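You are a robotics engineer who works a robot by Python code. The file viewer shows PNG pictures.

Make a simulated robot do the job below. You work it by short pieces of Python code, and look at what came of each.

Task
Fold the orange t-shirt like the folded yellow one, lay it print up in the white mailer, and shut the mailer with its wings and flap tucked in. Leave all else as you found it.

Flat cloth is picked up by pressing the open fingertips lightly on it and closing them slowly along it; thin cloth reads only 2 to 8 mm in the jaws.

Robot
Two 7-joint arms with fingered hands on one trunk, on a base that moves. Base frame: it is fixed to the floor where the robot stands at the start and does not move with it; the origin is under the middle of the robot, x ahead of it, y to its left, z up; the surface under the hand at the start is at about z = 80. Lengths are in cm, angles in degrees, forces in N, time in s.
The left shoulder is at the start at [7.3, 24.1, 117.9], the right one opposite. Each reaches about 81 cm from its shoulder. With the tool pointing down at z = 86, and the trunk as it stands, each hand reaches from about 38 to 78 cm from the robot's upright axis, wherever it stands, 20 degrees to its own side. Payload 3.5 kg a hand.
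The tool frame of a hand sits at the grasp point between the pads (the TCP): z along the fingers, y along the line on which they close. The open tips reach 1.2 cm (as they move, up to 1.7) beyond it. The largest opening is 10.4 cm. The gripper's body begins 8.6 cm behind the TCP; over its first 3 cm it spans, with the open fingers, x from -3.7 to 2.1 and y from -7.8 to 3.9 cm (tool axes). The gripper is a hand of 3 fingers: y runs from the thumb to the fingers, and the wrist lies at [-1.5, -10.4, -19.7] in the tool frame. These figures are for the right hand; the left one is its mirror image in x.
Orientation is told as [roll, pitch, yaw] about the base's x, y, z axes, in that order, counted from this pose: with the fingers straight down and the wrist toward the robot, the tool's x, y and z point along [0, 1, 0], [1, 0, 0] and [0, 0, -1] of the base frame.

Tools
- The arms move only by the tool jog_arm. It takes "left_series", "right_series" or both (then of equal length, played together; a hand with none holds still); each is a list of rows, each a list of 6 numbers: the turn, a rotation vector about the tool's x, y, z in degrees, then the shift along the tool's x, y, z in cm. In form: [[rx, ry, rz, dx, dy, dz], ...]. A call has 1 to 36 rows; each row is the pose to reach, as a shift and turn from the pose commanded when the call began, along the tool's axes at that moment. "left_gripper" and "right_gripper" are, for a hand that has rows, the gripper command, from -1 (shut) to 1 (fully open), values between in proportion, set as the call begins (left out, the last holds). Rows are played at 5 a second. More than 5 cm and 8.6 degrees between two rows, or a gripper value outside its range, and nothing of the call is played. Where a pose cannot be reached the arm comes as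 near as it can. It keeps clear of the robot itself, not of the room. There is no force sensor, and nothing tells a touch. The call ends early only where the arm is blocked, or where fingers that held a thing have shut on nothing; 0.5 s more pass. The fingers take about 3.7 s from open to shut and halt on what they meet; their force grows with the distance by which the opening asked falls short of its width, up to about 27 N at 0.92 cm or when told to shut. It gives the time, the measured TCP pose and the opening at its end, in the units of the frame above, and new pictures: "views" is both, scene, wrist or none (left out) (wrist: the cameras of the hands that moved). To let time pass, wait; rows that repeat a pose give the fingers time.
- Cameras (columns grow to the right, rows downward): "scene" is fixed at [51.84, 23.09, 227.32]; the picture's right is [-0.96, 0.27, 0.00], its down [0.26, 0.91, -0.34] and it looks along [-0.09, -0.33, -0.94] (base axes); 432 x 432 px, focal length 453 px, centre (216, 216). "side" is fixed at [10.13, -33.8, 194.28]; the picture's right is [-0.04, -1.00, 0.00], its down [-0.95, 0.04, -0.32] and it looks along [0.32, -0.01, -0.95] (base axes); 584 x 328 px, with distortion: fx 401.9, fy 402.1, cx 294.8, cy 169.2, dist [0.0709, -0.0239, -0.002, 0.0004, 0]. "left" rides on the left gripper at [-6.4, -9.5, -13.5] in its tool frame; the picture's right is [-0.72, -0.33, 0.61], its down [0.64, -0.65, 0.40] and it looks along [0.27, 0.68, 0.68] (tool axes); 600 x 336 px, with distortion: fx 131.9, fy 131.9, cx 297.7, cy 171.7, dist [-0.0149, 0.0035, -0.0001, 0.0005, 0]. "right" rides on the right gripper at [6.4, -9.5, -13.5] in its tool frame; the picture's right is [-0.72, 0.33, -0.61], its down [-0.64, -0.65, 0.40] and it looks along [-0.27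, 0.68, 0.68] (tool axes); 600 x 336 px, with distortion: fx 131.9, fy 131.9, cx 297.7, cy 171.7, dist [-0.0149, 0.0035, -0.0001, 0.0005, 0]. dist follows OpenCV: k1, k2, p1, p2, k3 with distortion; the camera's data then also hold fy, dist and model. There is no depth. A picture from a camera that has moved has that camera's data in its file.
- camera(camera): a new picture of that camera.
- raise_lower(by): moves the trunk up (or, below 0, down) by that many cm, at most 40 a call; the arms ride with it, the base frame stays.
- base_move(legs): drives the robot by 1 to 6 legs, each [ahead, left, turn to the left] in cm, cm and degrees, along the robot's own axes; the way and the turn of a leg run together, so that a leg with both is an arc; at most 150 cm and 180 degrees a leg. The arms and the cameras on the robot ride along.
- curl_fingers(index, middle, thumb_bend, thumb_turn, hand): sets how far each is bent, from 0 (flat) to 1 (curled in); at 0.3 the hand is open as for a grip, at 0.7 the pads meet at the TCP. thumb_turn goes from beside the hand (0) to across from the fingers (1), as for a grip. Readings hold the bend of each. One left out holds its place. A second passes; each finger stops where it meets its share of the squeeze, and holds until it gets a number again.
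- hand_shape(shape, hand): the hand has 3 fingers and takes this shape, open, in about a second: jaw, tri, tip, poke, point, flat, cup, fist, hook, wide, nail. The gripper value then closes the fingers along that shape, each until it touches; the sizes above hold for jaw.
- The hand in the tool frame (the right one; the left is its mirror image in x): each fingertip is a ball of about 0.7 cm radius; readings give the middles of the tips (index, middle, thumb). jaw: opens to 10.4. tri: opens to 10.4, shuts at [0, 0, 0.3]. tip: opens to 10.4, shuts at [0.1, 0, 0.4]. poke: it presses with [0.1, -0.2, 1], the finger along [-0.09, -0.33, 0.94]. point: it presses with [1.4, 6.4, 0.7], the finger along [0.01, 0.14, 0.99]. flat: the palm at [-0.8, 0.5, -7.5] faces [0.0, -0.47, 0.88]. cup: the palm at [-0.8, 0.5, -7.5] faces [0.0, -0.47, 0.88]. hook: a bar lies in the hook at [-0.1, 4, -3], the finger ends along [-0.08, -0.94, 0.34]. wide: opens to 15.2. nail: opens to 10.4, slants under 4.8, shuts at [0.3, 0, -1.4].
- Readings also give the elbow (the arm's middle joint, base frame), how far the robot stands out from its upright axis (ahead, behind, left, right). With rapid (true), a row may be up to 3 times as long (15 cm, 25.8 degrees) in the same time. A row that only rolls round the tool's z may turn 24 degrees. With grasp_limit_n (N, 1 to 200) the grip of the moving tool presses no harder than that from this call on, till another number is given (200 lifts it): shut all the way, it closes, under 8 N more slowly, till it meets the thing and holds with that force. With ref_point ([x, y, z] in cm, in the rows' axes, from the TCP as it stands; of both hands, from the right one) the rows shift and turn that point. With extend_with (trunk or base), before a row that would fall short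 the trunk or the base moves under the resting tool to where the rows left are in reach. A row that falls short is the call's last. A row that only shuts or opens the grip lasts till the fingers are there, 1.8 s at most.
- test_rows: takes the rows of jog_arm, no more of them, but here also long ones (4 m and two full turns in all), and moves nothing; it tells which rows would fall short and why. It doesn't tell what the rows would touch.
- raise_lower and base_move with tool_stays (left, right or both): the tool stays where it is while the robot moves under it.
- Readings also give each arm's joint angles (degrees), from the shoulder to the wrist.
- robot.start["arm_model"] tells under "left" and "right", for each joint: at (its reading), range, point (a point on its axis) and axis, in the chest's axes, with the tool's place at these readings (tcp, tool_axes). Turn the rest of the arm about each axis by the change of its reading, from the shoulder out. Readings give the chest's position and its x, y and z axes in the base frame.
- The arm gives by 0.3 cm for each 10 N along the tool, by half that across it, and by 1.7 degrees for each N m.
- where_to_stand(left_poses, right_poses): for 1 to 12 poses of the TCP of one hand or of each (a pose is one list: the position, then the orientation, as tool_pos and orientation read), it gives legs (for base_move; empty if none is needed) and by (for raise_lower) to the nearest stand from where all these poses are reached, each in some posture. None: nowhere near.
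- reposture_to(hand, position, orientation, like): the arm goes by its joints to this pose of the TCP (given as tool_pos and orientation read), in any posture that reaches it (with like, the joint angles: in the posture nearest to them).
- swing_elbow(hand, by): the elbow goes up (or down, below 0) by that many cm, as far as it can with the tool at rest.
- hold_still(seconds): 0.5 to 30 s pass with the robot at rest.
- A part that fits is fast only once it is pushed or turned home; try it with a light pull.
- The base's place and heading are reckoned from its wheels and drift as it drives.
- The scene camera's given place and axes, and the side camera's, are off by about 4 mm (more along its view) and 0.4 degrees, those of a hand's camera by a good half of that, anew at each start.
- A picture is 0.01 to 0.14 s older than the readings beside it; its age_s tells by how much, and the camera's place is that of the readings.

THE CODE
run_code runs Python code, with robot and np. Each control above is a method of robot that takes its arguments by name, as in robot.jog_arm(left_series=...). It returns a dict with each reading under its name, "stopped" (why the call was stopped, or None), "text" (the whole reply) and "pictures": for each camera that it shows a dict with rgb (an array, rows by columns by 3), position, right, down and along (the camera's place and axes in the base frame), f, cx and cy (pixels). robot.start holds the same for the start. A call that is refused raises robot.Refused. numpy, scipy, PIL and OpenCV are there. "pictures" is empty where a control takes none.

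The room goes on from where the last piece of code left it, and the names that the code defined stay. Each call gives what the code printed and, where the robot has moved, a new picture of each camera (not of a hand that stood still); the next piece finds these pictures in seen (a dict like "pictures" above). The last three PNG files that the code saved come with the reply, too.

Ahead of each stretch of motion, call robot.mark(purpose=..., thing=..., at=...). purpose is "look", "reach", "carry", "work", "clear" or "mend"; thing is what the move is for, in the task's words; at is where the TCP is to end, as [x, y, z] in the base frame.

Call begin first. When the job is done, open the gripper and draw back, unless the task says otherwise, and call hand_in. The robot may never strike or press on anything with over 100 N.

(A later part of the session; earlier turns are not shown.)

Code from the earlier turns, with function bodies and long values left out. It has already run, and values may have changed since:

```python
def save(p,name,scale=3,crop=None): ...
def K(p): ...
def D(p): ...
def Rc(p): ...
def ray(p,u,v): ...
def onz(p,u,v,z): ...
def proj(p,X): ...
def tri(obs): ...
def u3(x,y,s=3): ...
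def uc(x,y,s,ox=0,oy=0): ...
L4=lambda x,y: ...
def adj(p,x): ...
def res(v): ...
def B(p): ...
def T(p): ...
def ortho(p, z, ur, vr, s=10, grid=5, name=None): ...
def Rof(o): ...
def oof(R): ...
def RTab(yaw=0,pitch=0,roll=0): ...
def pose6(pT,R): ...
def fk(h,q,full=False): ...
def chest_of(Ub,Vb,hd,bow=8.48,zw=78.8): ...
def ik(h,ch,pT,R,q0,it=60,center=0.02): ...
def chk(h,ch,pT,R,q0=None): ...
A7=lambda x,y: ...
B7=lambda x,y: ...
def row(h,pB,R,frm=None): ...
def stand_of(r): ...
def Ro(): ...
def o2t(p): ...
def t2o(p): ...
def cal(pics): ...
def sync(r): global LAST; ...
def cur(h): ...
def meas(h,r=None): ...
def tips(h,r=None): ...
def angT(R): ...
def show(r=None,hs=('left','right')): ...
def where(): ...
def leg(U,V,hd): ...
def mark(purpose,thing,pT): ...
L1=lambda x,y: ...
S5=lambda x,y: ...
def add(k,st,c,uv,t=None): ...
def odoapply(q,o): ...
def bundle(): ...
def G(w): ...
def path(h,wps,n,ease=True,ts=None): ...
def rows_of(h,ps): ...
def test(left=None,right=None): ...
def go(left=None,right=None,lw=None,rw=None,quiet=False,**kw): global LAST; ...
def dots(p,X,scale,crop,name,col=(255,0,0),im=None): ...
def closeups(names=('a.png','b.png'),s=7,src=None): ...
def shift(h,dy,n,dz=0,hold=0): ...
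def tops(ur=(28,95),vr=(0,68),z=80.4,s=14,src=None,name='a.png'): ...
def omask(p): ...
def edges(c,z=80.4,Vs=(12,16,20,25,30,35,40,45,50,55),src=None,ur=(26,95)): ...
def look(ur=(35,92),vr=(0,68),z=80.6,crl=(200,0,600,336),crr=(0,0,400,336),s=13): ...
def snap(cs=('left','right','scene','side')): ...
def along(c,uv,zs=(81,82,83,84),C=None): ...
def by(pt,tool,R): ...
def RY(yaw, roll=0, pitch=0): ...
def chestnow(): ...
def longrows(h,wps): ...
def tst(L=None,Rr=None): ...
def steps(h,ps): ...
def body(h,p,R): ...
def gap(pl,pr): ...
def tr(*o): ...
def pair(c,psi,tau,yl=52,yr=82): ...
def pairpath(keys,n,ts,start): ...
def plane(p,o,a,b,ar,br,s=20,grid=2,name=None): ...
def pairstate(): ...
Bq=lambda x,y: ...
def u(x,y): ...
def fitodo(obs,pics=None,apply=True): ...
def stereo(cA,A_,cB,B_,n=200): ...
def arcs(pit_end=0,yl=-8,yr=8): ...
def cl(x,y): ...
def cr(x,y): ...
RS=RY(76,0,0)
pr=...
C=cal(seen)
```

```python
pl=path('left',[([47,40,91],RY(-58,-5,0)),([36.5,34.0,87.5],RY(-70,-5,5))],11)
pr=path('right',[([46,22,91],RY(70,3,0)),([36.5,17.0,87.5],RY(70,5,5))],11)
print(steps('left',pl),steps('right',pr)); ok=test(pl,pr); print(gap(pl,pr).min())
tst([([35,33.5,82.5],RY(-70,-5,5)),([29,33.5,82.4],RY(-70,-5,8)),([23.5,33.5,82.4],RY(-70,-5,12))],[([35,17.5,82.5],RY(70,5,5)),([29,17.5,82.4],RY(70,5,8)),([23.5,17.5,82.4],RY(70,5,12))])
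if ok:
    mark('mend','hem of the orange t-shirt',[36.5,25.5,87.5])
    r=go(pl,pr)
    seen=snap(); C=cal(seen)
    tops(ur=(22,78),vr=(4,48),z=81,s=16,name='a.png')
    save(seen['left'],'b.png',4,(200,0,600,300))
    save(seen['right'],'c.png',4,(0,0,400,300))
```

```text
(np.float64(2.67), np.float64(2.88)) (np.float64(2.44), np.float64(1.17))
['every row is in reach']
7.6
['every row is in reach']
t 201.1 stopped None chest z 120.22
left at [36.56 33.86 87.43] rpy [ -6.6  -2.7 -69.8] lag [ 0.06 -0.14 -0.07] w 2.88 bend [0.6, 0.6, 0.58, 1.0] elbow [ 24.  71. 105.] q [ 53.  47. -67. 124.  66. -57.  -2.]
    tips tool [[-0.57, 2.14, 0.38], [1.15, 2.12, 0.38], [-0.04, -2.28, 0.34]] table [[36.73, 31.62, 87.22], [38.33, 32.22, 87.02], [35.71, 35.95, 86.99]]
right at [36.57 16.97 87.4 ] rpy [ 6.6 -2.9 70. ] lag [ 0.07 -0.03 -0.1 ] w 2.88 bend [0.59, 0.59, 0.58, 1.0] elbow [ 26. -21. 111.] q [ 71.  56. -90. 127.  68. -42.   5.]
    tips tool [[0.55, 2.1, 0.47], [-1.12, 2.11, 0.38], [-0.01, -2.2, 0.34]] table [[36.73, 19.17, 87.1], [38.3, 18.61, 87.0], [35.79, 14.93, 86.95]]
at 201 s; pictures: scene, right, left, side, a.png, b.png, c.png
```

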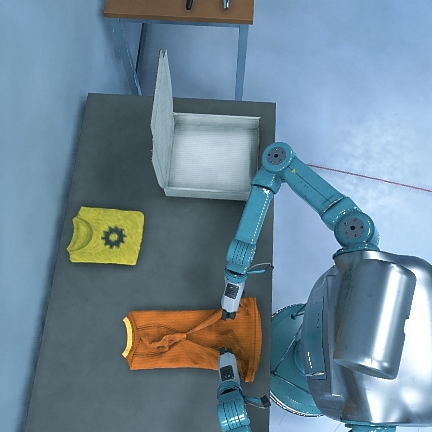

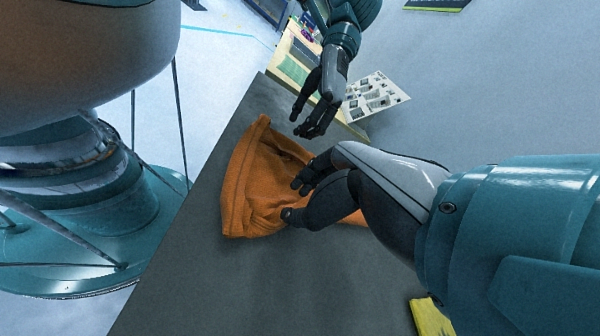

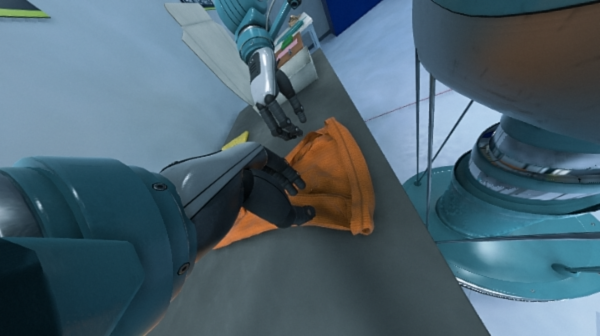

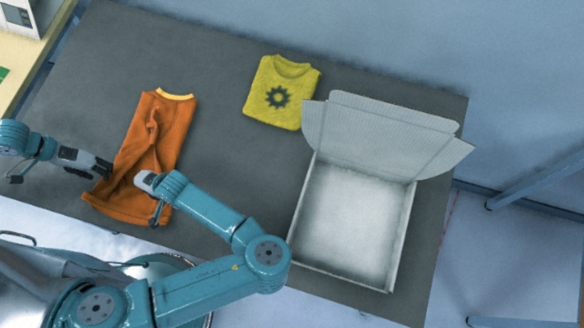

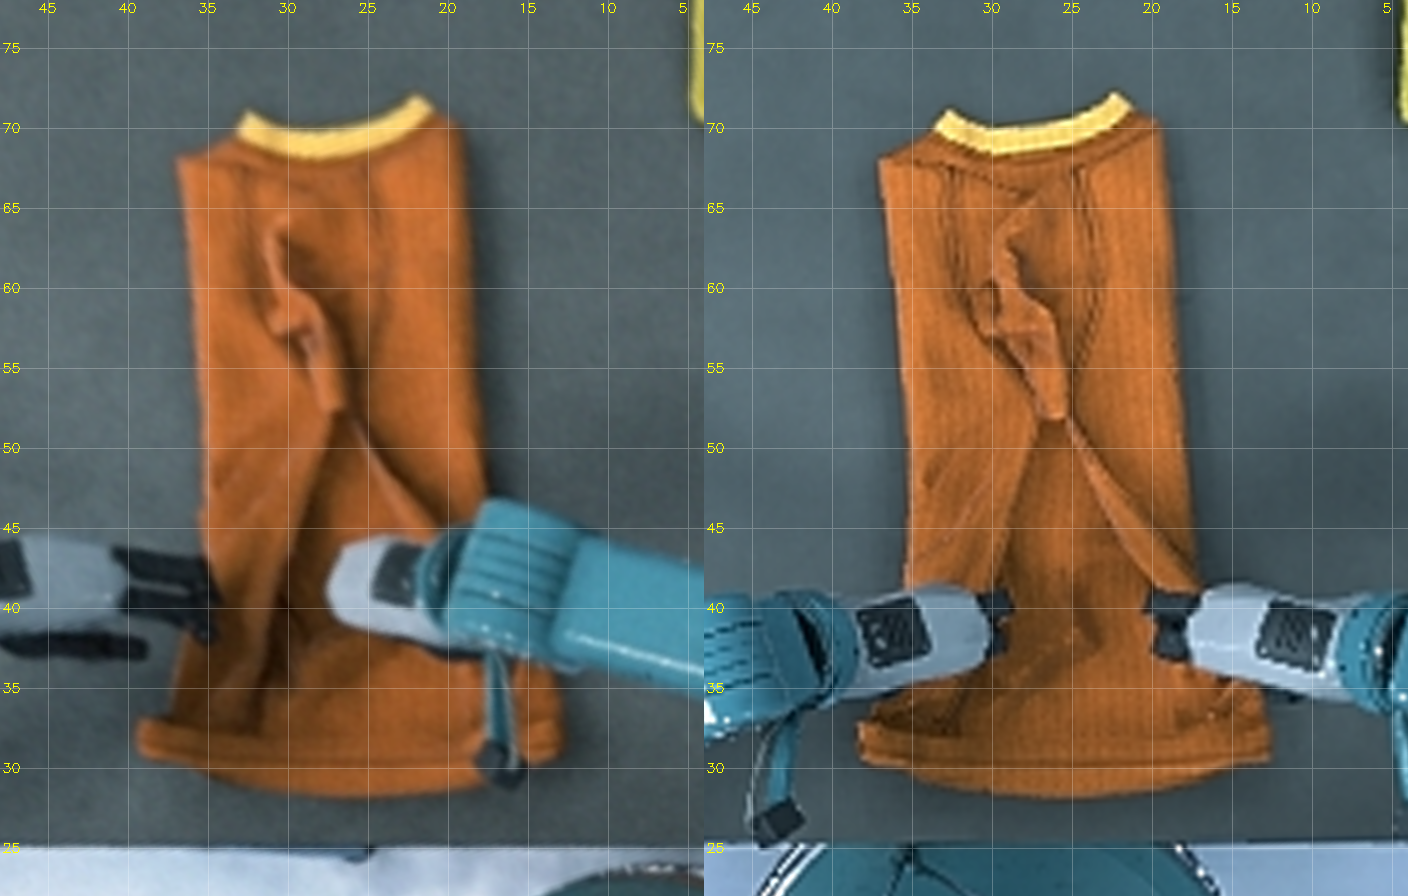

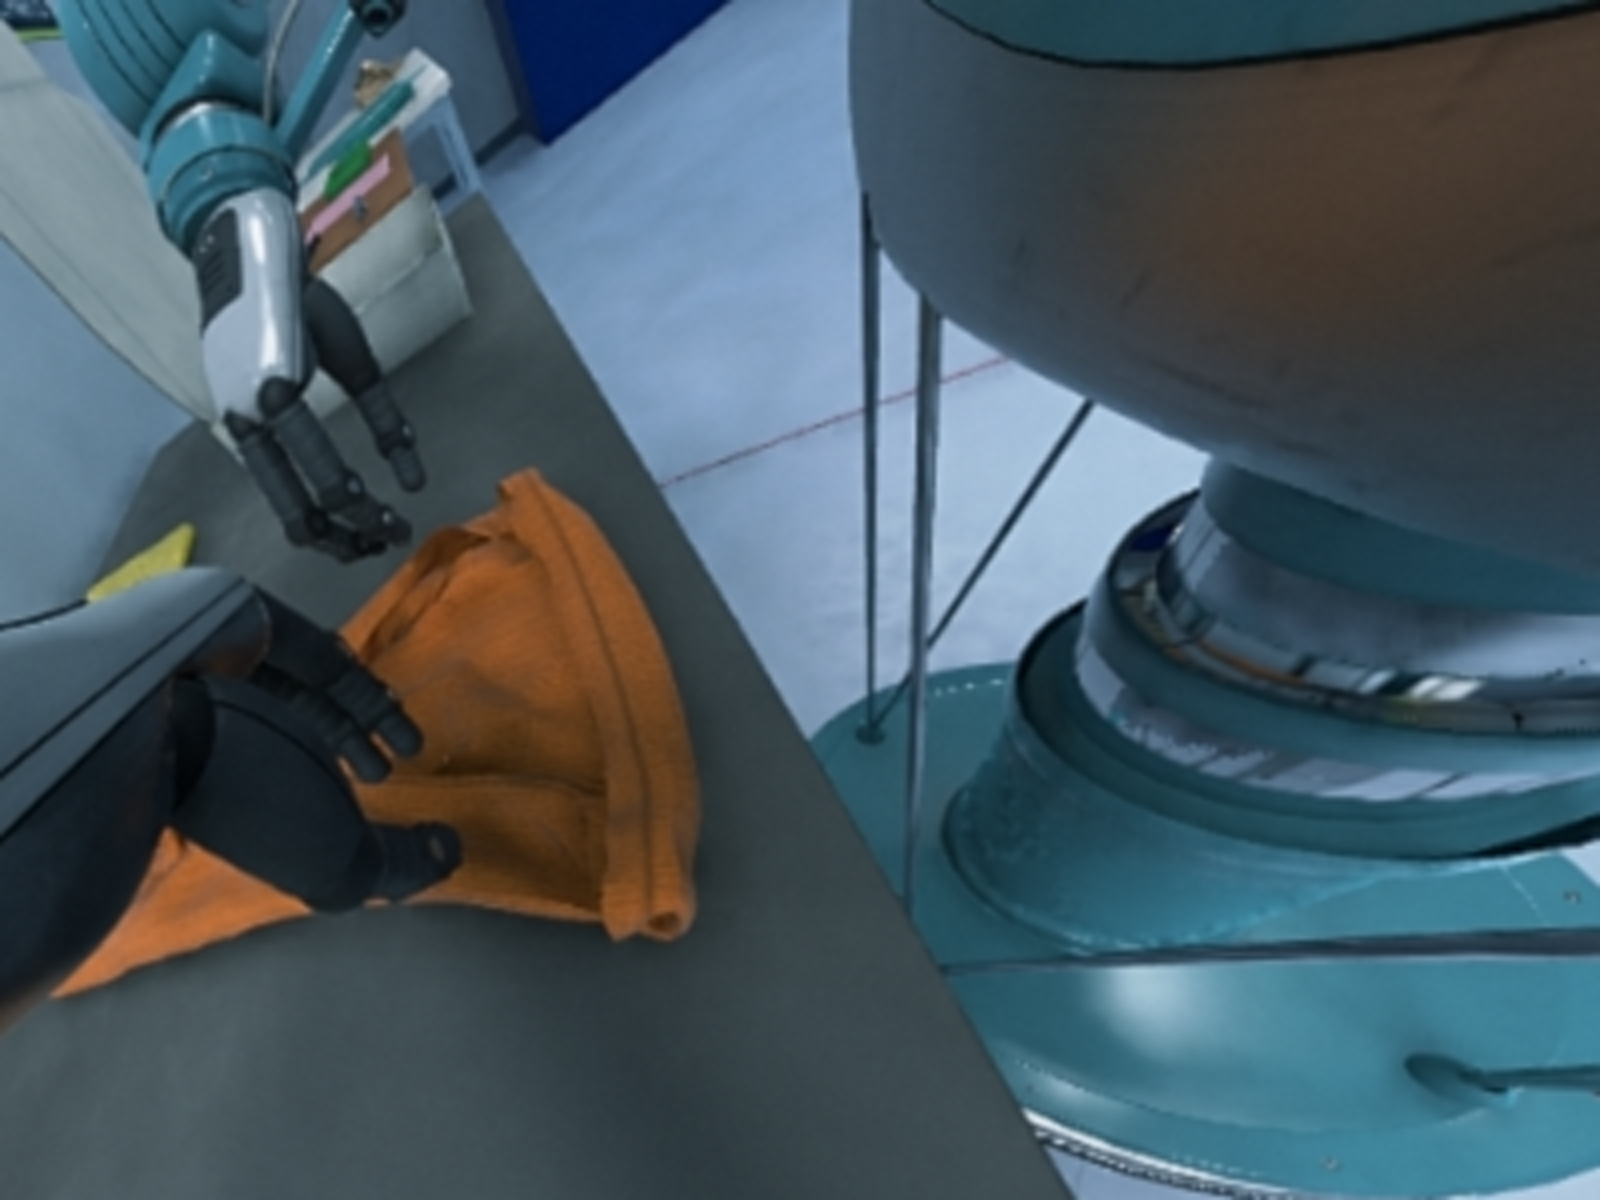

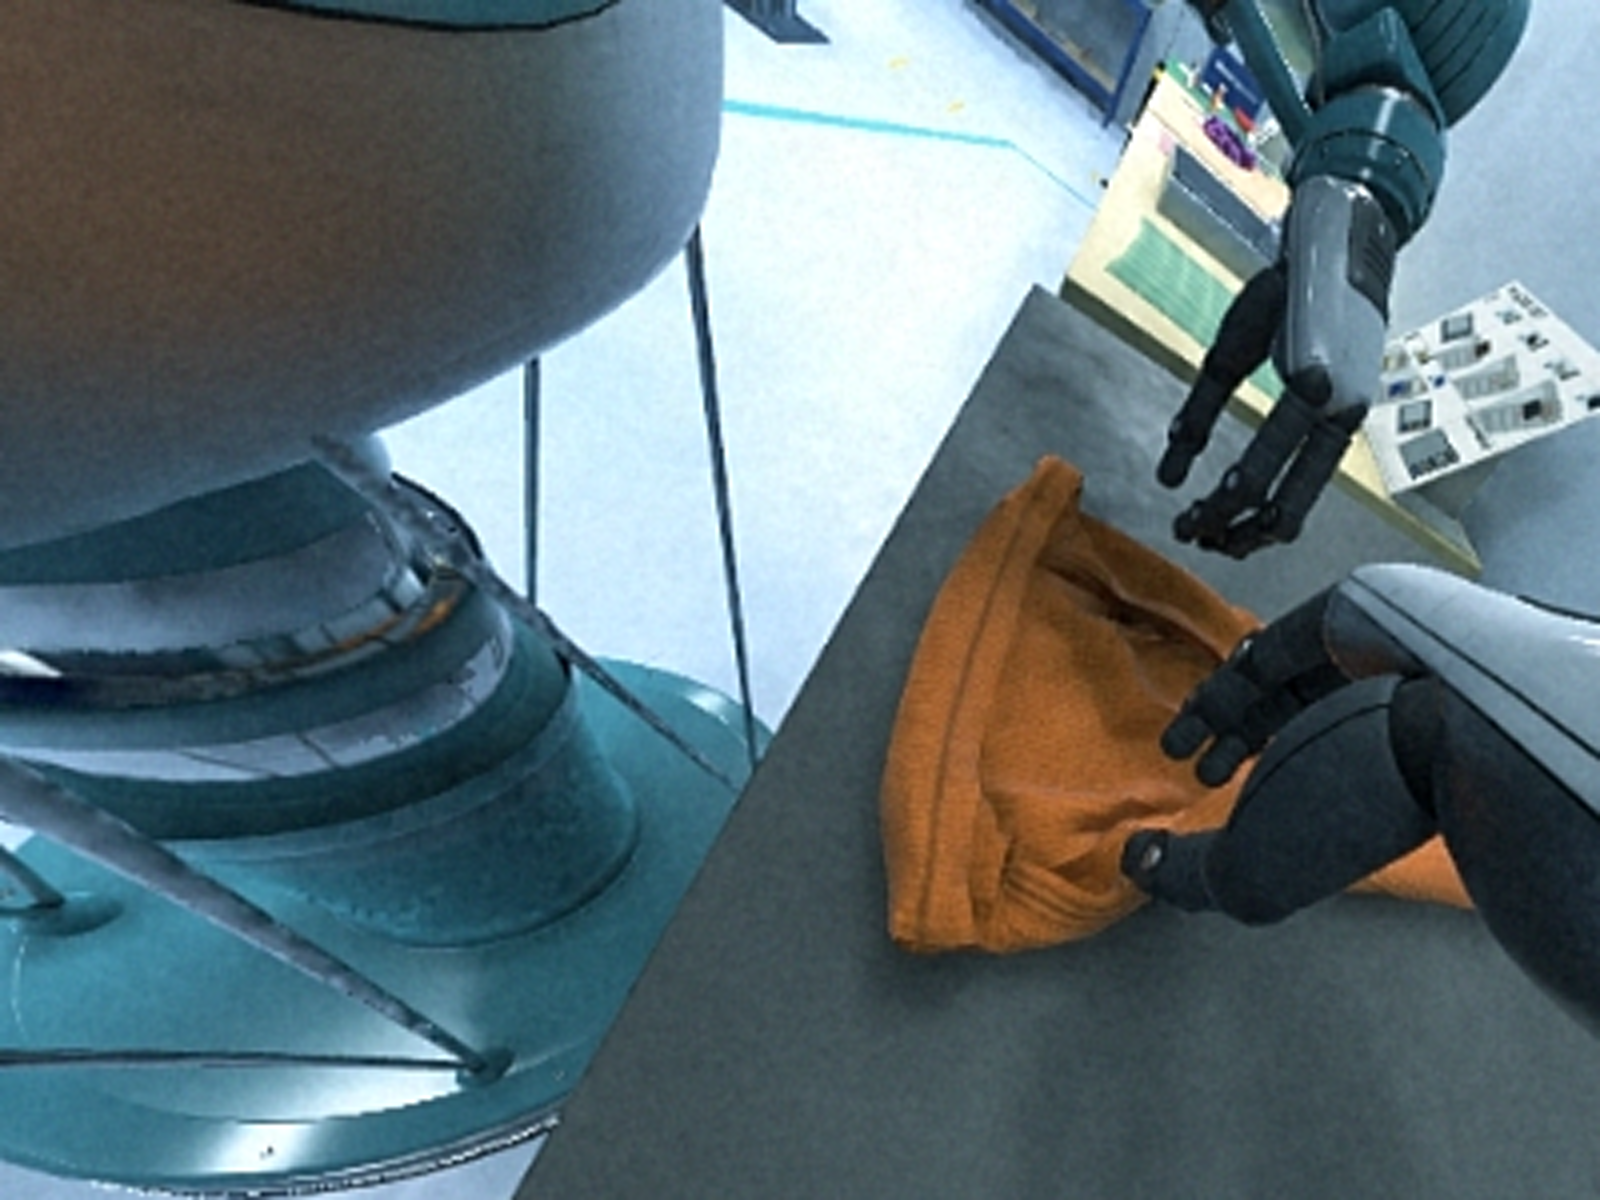

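```python
def cl(x,y): return uc(x,y,4,200,0)
def cr(x,y): return uc(x,y,4,0,0)
print('L roll top',tr(('left',cl(685,915)),('right',cr(1050,458))))
print('L flap corner',tr(('left',cl(612,940)),('right',cr(1082,478))))
print('R roll',tr(('left',cl(533,469)),('right',cr(895,940))))
print('R flap corner',tr(('left',cl(500,484)),('right',cr(975,948))))
print('L seam at flap',tr(('left',cl(603,793)),('right',cr(1042,560))))
save(seen['left'],'b.png',10,(270,105,390,245))
save(seen['right'],'c.png',10,(205,105,325,245))
```

```text
L roll top (array([30.01, 37.8 , 83.07]), [0.03, 0.03])
L flap corner (array([32.19, 38.13, 82.71]), [0.05, 0.05])
R roll (array([30.28, 12.42, 82.15]), [0.05, 0.05])
R flap corner (array([32.44, 12.45, 82.34]), [0.07, 0.07])
L seam at flap (array([31.62, 32.43, 80.48]), [0.07, 0.07])
at 201 s; pictures: b.png, c.png
```

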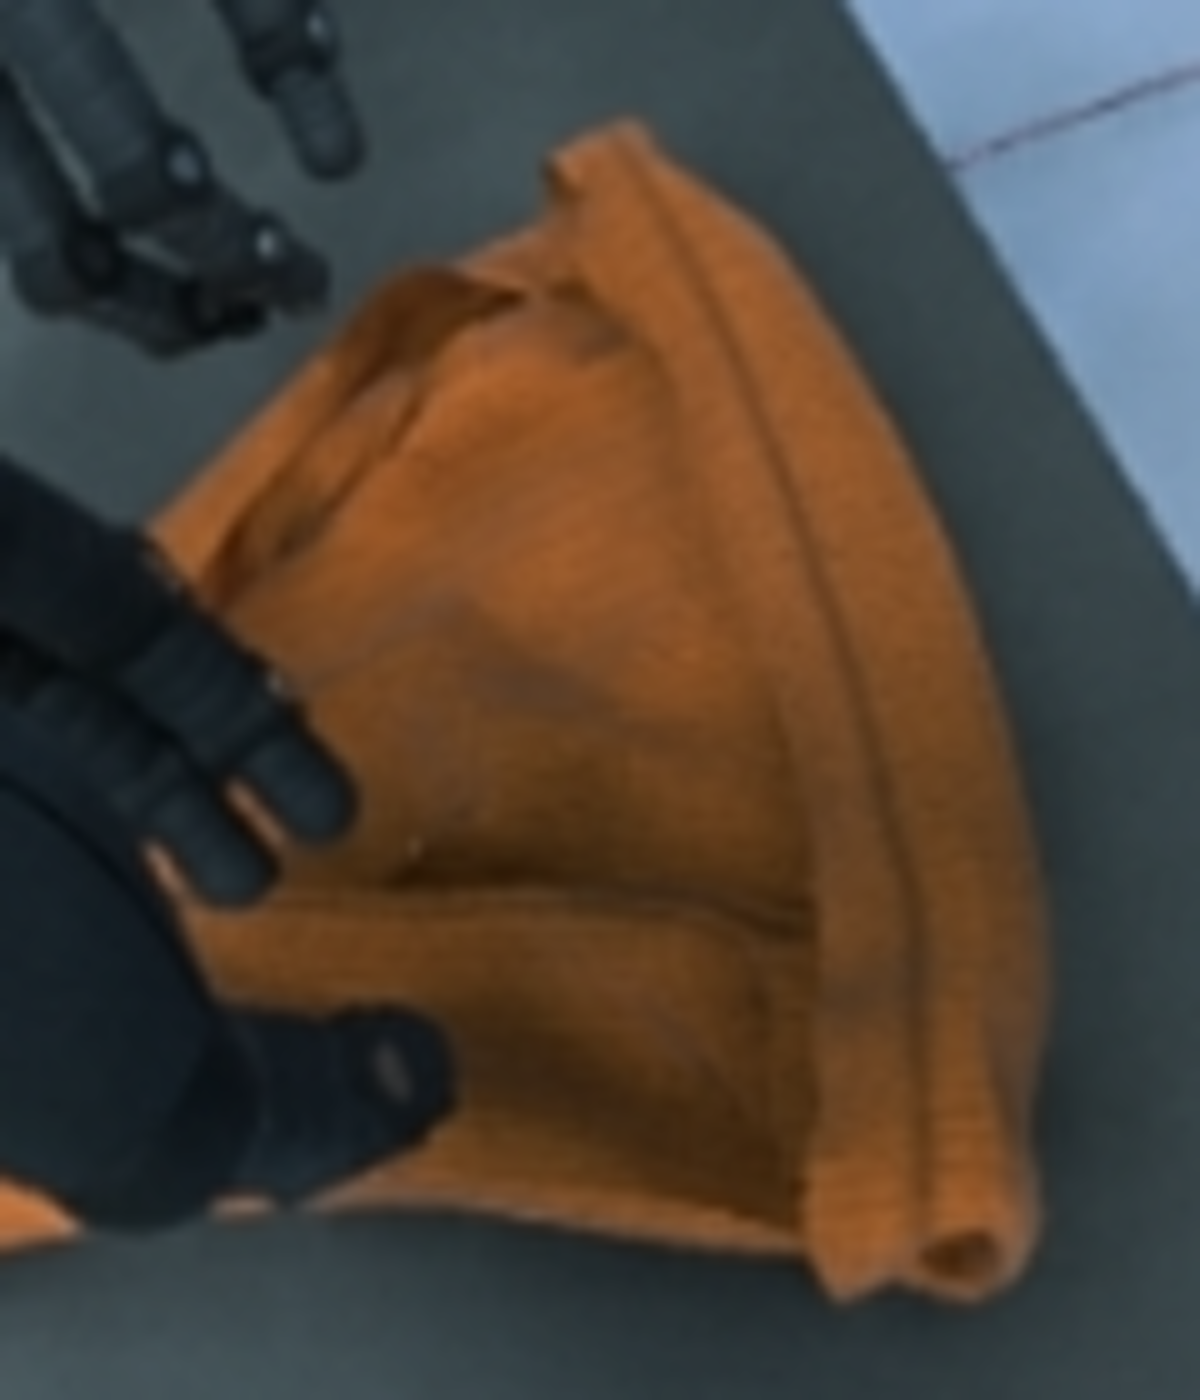

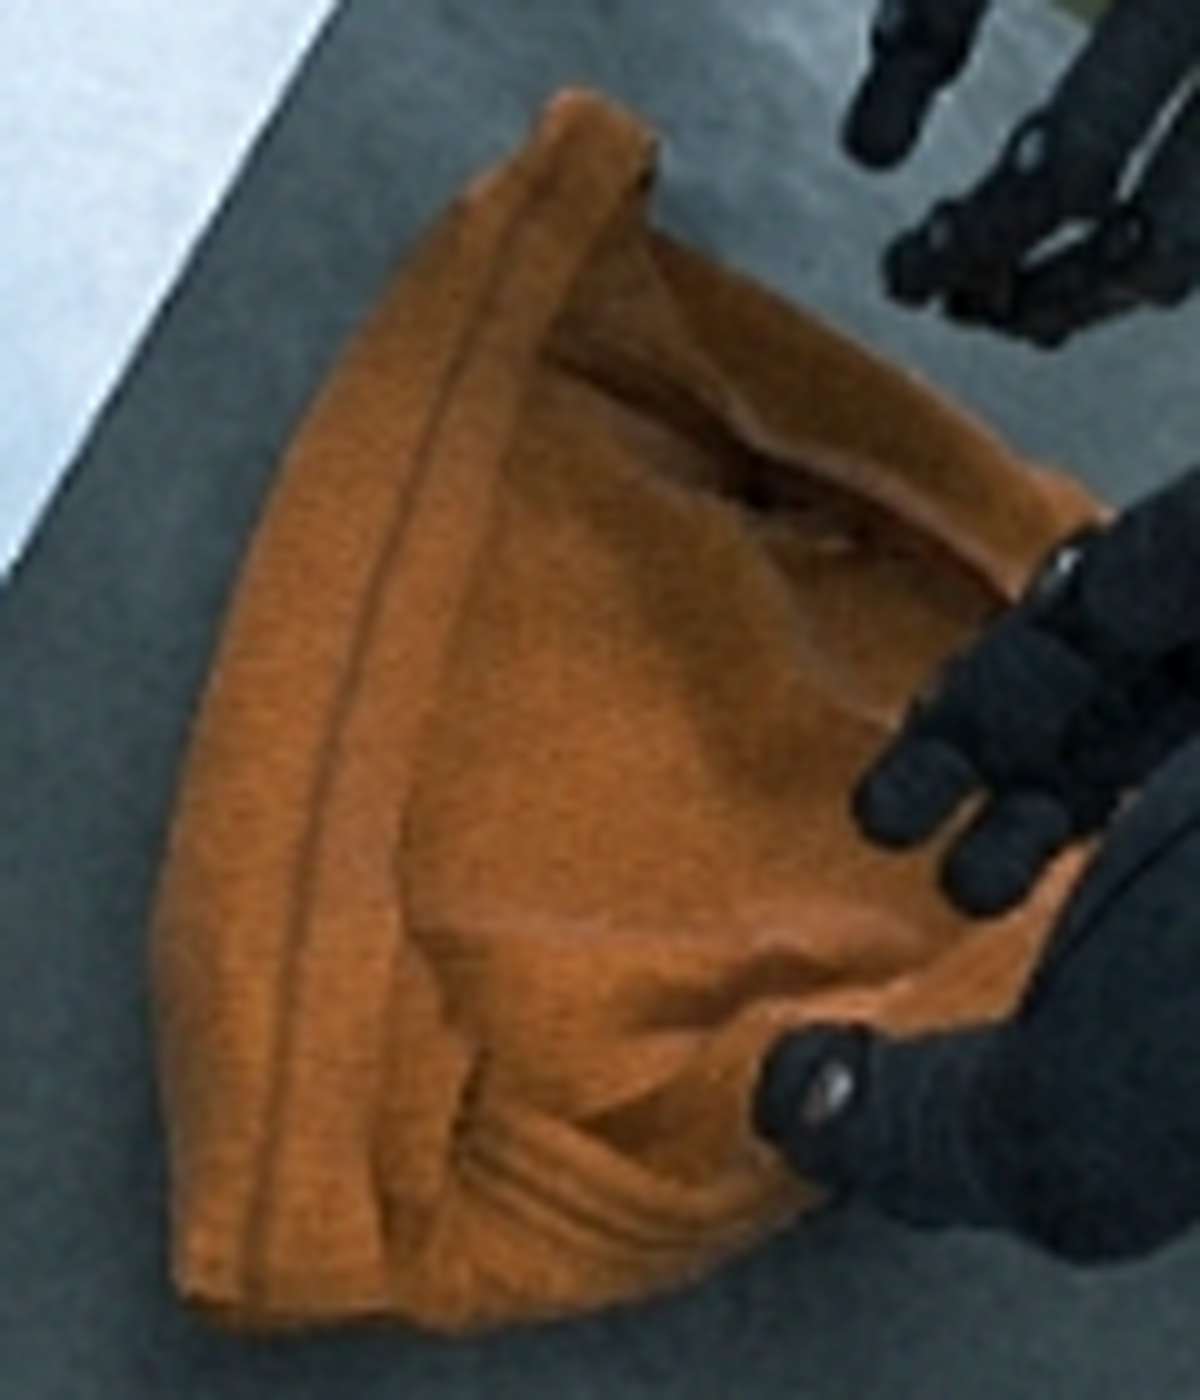

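```python
pl=path('left',[([35.3,33.7,83.0],RY(-70,-3,5)),([33,33.7,82.2],RY(-70,-2,6)),([28,33.7,82.15],RY(-70,-2,8)),([23.3,33.7,82.1],RY(-70,-2,12)),([23.5,33.5,86],RY(-70,-5,14))],17,ts=[1.2,1.8,2.9,4,4.9])
pr=path('right',[([35.3,17.6,83.0],RY(70,3,5)),([33,17.3,82.2],RY(70,2,6)),([28,17.0,82.15],RY(70,2,8)),([23.3,17.0,82.1],RY(70,2,12)),([23.5,17.2,86],RY(70,5,14))],17,ts=[1.2,1.8,2.9,4,4.9])
print(steps('left',pl),steps('right',pr)); ok=test(pl,pr); print(gap(pl,pr).min())
if ok:
    mark('mend','hem of the orange t-shirt',[23.5,25.4,82.1])
    r=go(pl,pr)
    seen=snap(); C=cal(seen)
    tops(ur=(18,78),vr=(4,48),z=81,s=15,name='a.png')
    save(seen['left'],'b.png',6,(200,70,420,280))
    save(seen['right'],'c.png',6,(180,70,400,280))
```

```text
(np.float64(1.92), np.float64(1.35)) (np.float64(1.92), np.float64(1.41))
['every row is in reach']
6.2
t 204.9 stopped None chest z 120.21
left at [23.52 33.38 85.93] rpy [-14.9   0.  -70.4] lag [ 0.02 -0.12 -0.07] w 2.88 bend [0.6, 0.6, 0.58, 1.0] elbow [ 19.  72. 103.] q [ 42.  52. -72. 141.  55. -58.  13.]
    tips tool [[-0.57, 2.14, 0.38], [1.15, 2.12, 0.38], [-0.04, -2.28, 0.34]] table [[23.63, 31.15, 85.71], [25.19, 31.73, 85.27], [22.64, 35.49, 85.61]]
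right at [23.55 17.17 85.94] rpy [14.9  0.1 70.7] lag [ 0.05 -0.03 -0.06] w 2.88 bend [0.59, 0.59, 0.58, 1.0] elbow [ 23. -22. 109.] q [ 59.  60. -92. 144.  52. -46.  20.]
    tips tool [[0.55, 2.1, 0.47], [-1.12, 2.11, 0.38], [-0.01, -2.2, 0.34]] table [[23.63, 19.36, 85.62], [25.18, 18.83, 85.28], [22.75, 15.12, 85.61]]
at 206 s; pictures: scene, right, left, side, a.png, b.png, c.png
```

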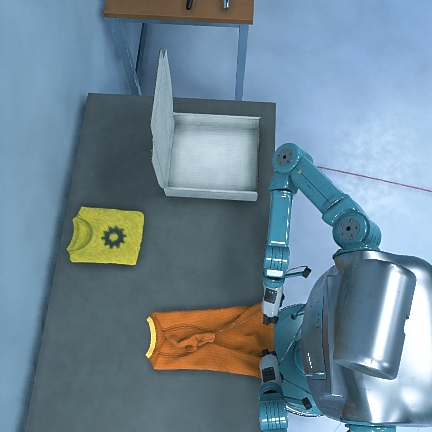

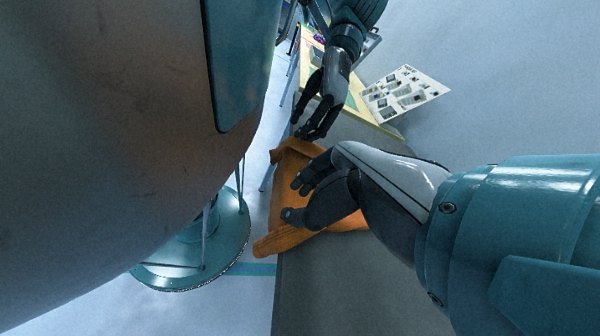

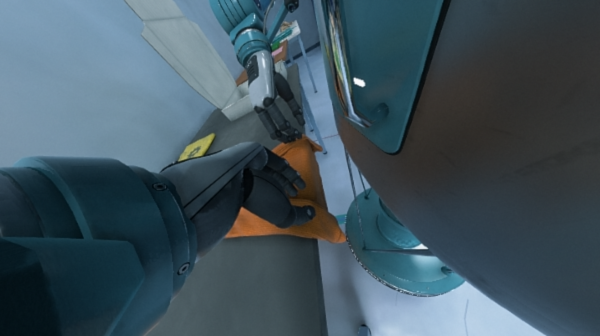

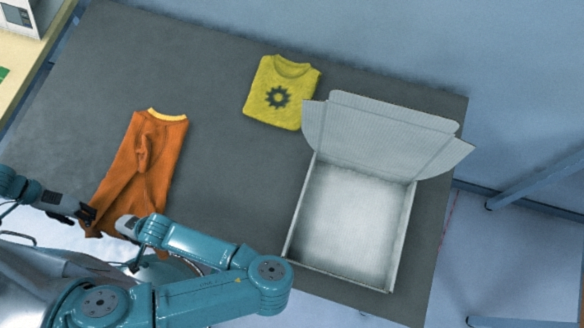

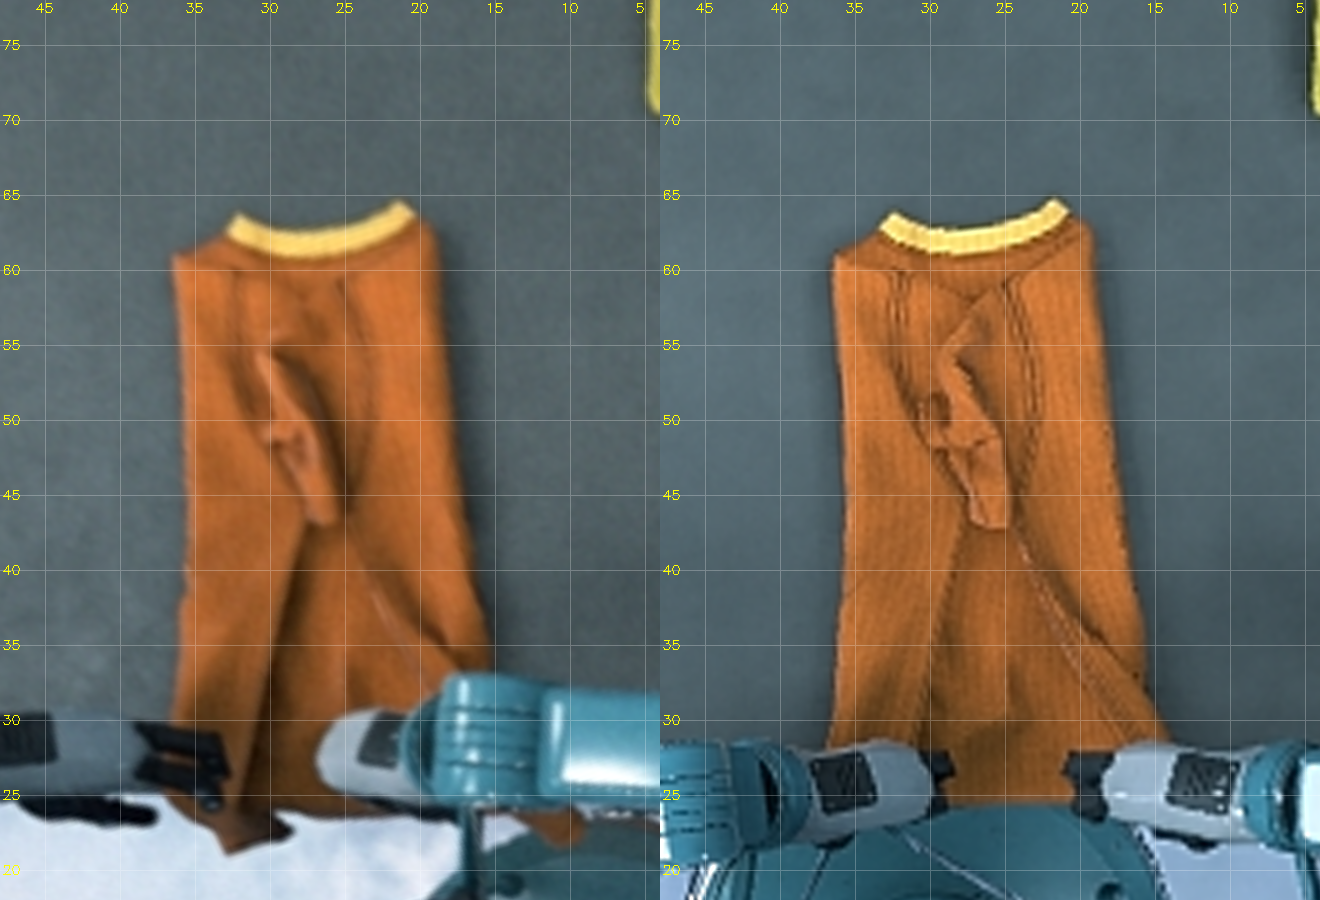

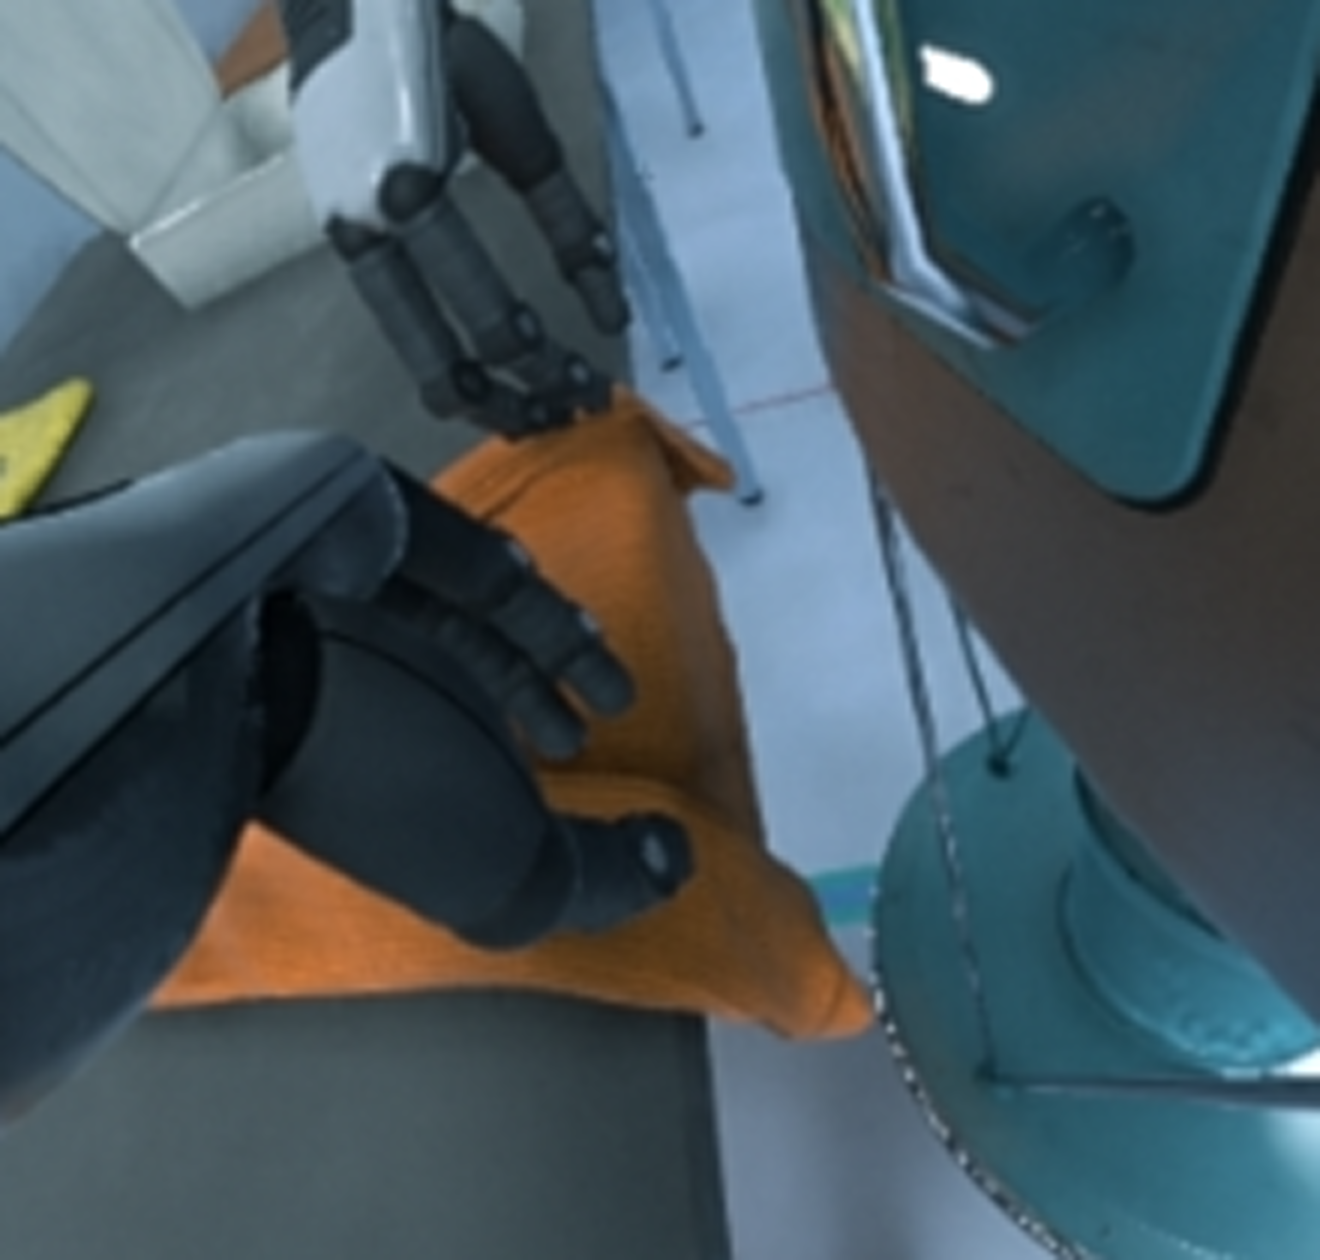

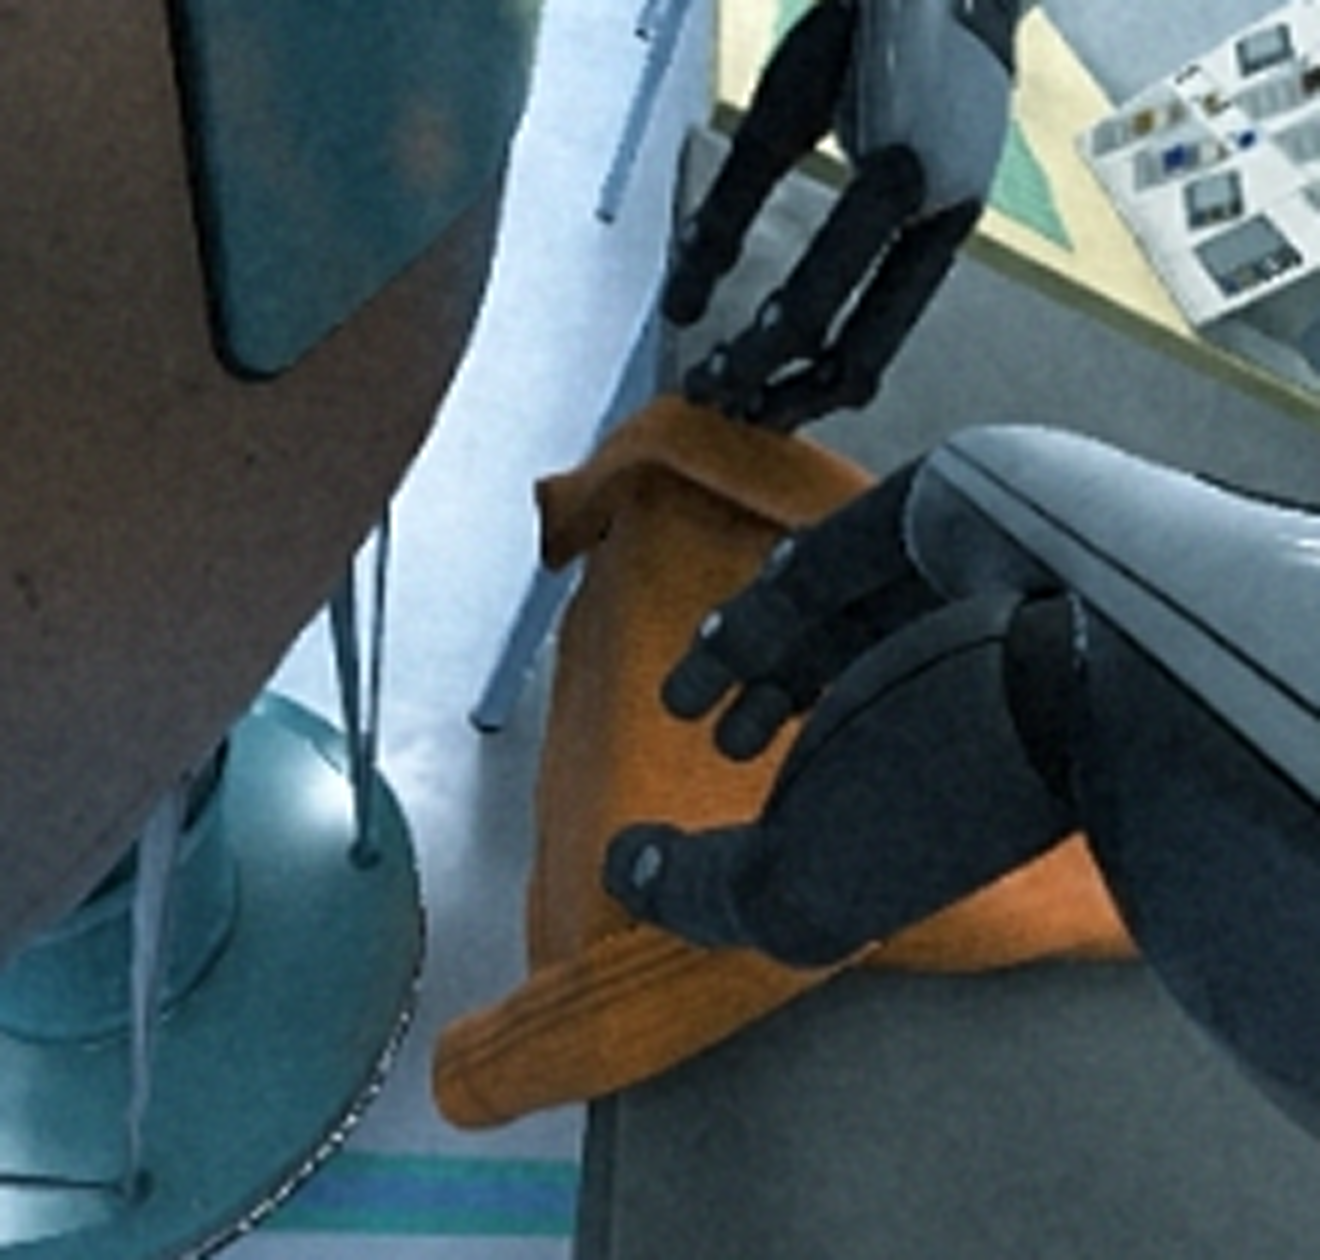

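```python
RLd=RY(-12,0,-18);RRd=RY(12,0,-18)
thp=(0,-2.24,0.32)
aL=by([57.3,34.0,81.2],thp,RLd);aR=by([58.8,20.8,81.2],thp,RRd);print(aL,aR)
pl=path('left',[([33,34.5,89],RY(-58,-3,10)),([50,34.5,88],RY(-25,0,-10)),(aL+[-0.5,0,2.5],RLd),(aL,RLd)],20,ts=[1,2.6,3.7,4.4])
pr=path('right',[([33,17.5,89],RY(58,3,10)),([51,19.5,88],RY(25,0,-10)),(aR+[-0.5,0,2.5],RRd),(aR,RRd)],20,ts=[1,2.6,3.7,4.4])
print(steps('left',pl),steps('right',pr)); ok=test(pl,pr); print(gap(pl,pr).min())
tst([(aL,RLd),(aL+[12,0,0],RLd)],[(aR,RRd),(aR+[12,0,0],RRd)])
```

```text
(array([59.28, 33.53, 82.18]), array([[ 0.51,  0.81,  0.29],
       [ 0.86, -0.51, -0.1 ],
       [ 0.06,  0.3 , -0.95]])) (array([60.78, 21.27, 82.18]), array([[ 0.14,  0.95,  0.29],
       [ 0.99, -0.11, -0.1 ],
       [-0.06,  0.3 , -0.95]]))
Traceback (most recent call last):
  File "code98", line 4, in <module>
    pl=path('left',[([33,34.5,89],RY(-58,-3,10)),([50,34.5,88],RY(-25,0,-10)),(aL+[-0.5,0,2.5],RLd),(aL,RLd)],20,ts=[1,2.6,3.7,4.4])
                                                                               ~~^~~~~~~~~~~~~
TypeError: can only concatenate tuple (not "list") to tuple
at 206 s; pictures: none, as the robot has not moved
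```

```python
aL=aL[0];aR=aR[0]
pl=path('left',[([33,34.5,89],RY(-58,-3,10)),([50,34.5,88],RY(-25,0,-10)),(aL+[-0.5,0,2.5],RLd),(aL,RLd)],20,ts=[1,2.6,3.7,4.4])
pr=path('right',[([33,17.5,89],RY(58,3,10)),([51,19.5,88],RY(25,0,-10)),(aR+[-0.5,0,2.5],RRd),(aR,RRd)],20,ts=[1,2.6,3.7,4.4])
print(steps('left',pl),steps('right',pr)); ok=test(pl,pr); print(gap(pl,pr))
tst([(aL,RLd),(aL+[12,0,0],RLd)],[(aR,RRd),(aR+[12,0,0],RRd)])
```

```text
(np.float64(3.03), np.float64(7.56)) (np.float64(3.26), np.float64(7.59))
['every row is in reach']
[ 6.9  7.1  7.3  7.4  7.6  7.6  7.7  7.7  7.7  7.6  7.5  5.3  2.9  0.8 -0.6 -1.  -1.  -1.  -1.  -1. ]
['every row is in reach']
at 206 s; pictures: scene, side
```

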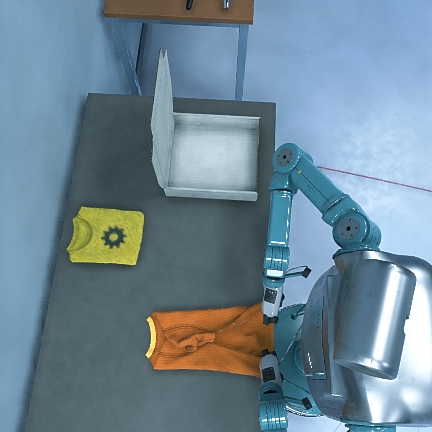

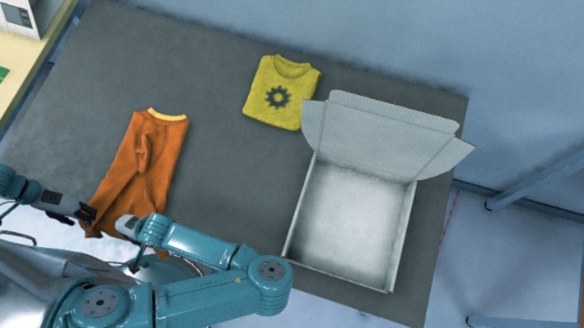

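```python
RLd=RY(-28,0,-18);RRd=RY(28,0,-18)
aL=by([57.3,34.2,81.2],thp,RLd)[0];aR=by([58.8,20.6,81.2],thp,RRd)[0]
pl=path('left',[([33,34.5,89],RY(-60,-3,10)),([50,34.5,88],RY(-36,0,-10)),(aL+[-0.5,0,2.5],RLd),(aL,RLd)],19,ts=[1,2.6,3.7,4.4])
pr=path('right',[([33,17.5,89],RY(60,3,10)),([51,19.5,88],RY(36,0,-10)),(aR+[-0.5,0,2.5],RRd),(aR,RRd)],19,ts=[1,2.6,3.7,4.4])
print(steps('left',pl),steps('right',pr)); ok=test(pl,pr); g=gap(pl,pr);print(g.min())
tst([(aL,RLd),(aL+[12,0,0],RLd)],[(aR,RRd),(aR+[12,0,0],RRd)])
if ok and g.min()>1.5:
    mark('mend','orange t-shirt',(aL+aR)/2)
    r=go(pl,pr)
    seen=snap(); C=cal(seen)
    save(seen['left'],'b.png',4,(250,40,600,300))
    save(seen['right'],'c.png',4,(50,40,400,300))
    tops(ur=(14,74),vr=(4,48),z=81,s=15,name='a.png')
```

```text
(np.float64(3.19), np.float64(6.47)) (np.float64(3.43), np.float64(6.55))
['every row is in reach']
3.8
['every row is in reach']
t 210.2 stopped None chest z 120.25
left at [59.08 33.06 82.06] rpy [  8.4 -15.7 -29. ] lag [ 0.   -0.09 -0.06] w 2.91 bend [0.6, 0.6, 0.58, 1.0] elbow [27. 61. 99.] q [ 49.  24. -63.  90.  11. -49.  36.]
    tips tool [[-0.57, 2.14, 0.38], [1.15, 2.12, 0.38], [0.0, -2.1, 0.24]] table [[60.75, 31.55, 82.2], [61.49, 33.08, 82.43], [57.39, 34.04, 81.26]]
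right at [60.58 21.72 82.15] rpy [ -8.4 -15.6  29.5] lag [-0.    0.06  0.03] w 2.88 bend [0.59, 0.59, 0.58, 1.0] elbow [ 32.  -8. 104.] q [ 61.  26. -80.  88.  12. -48.  53.]
    tips tool [[0.55, 2.1, 0.47], [-1.12, 2.11, 0.38], [-0.11, -2.21, 0.33]] table [[62.23, 23.2, 82.19], [62.97, 21.73, 82.51], [58.88, 20.57, 81.26]]
at 210 s; pictures: scene, right, left, side, b.png, c.png, a.png
```

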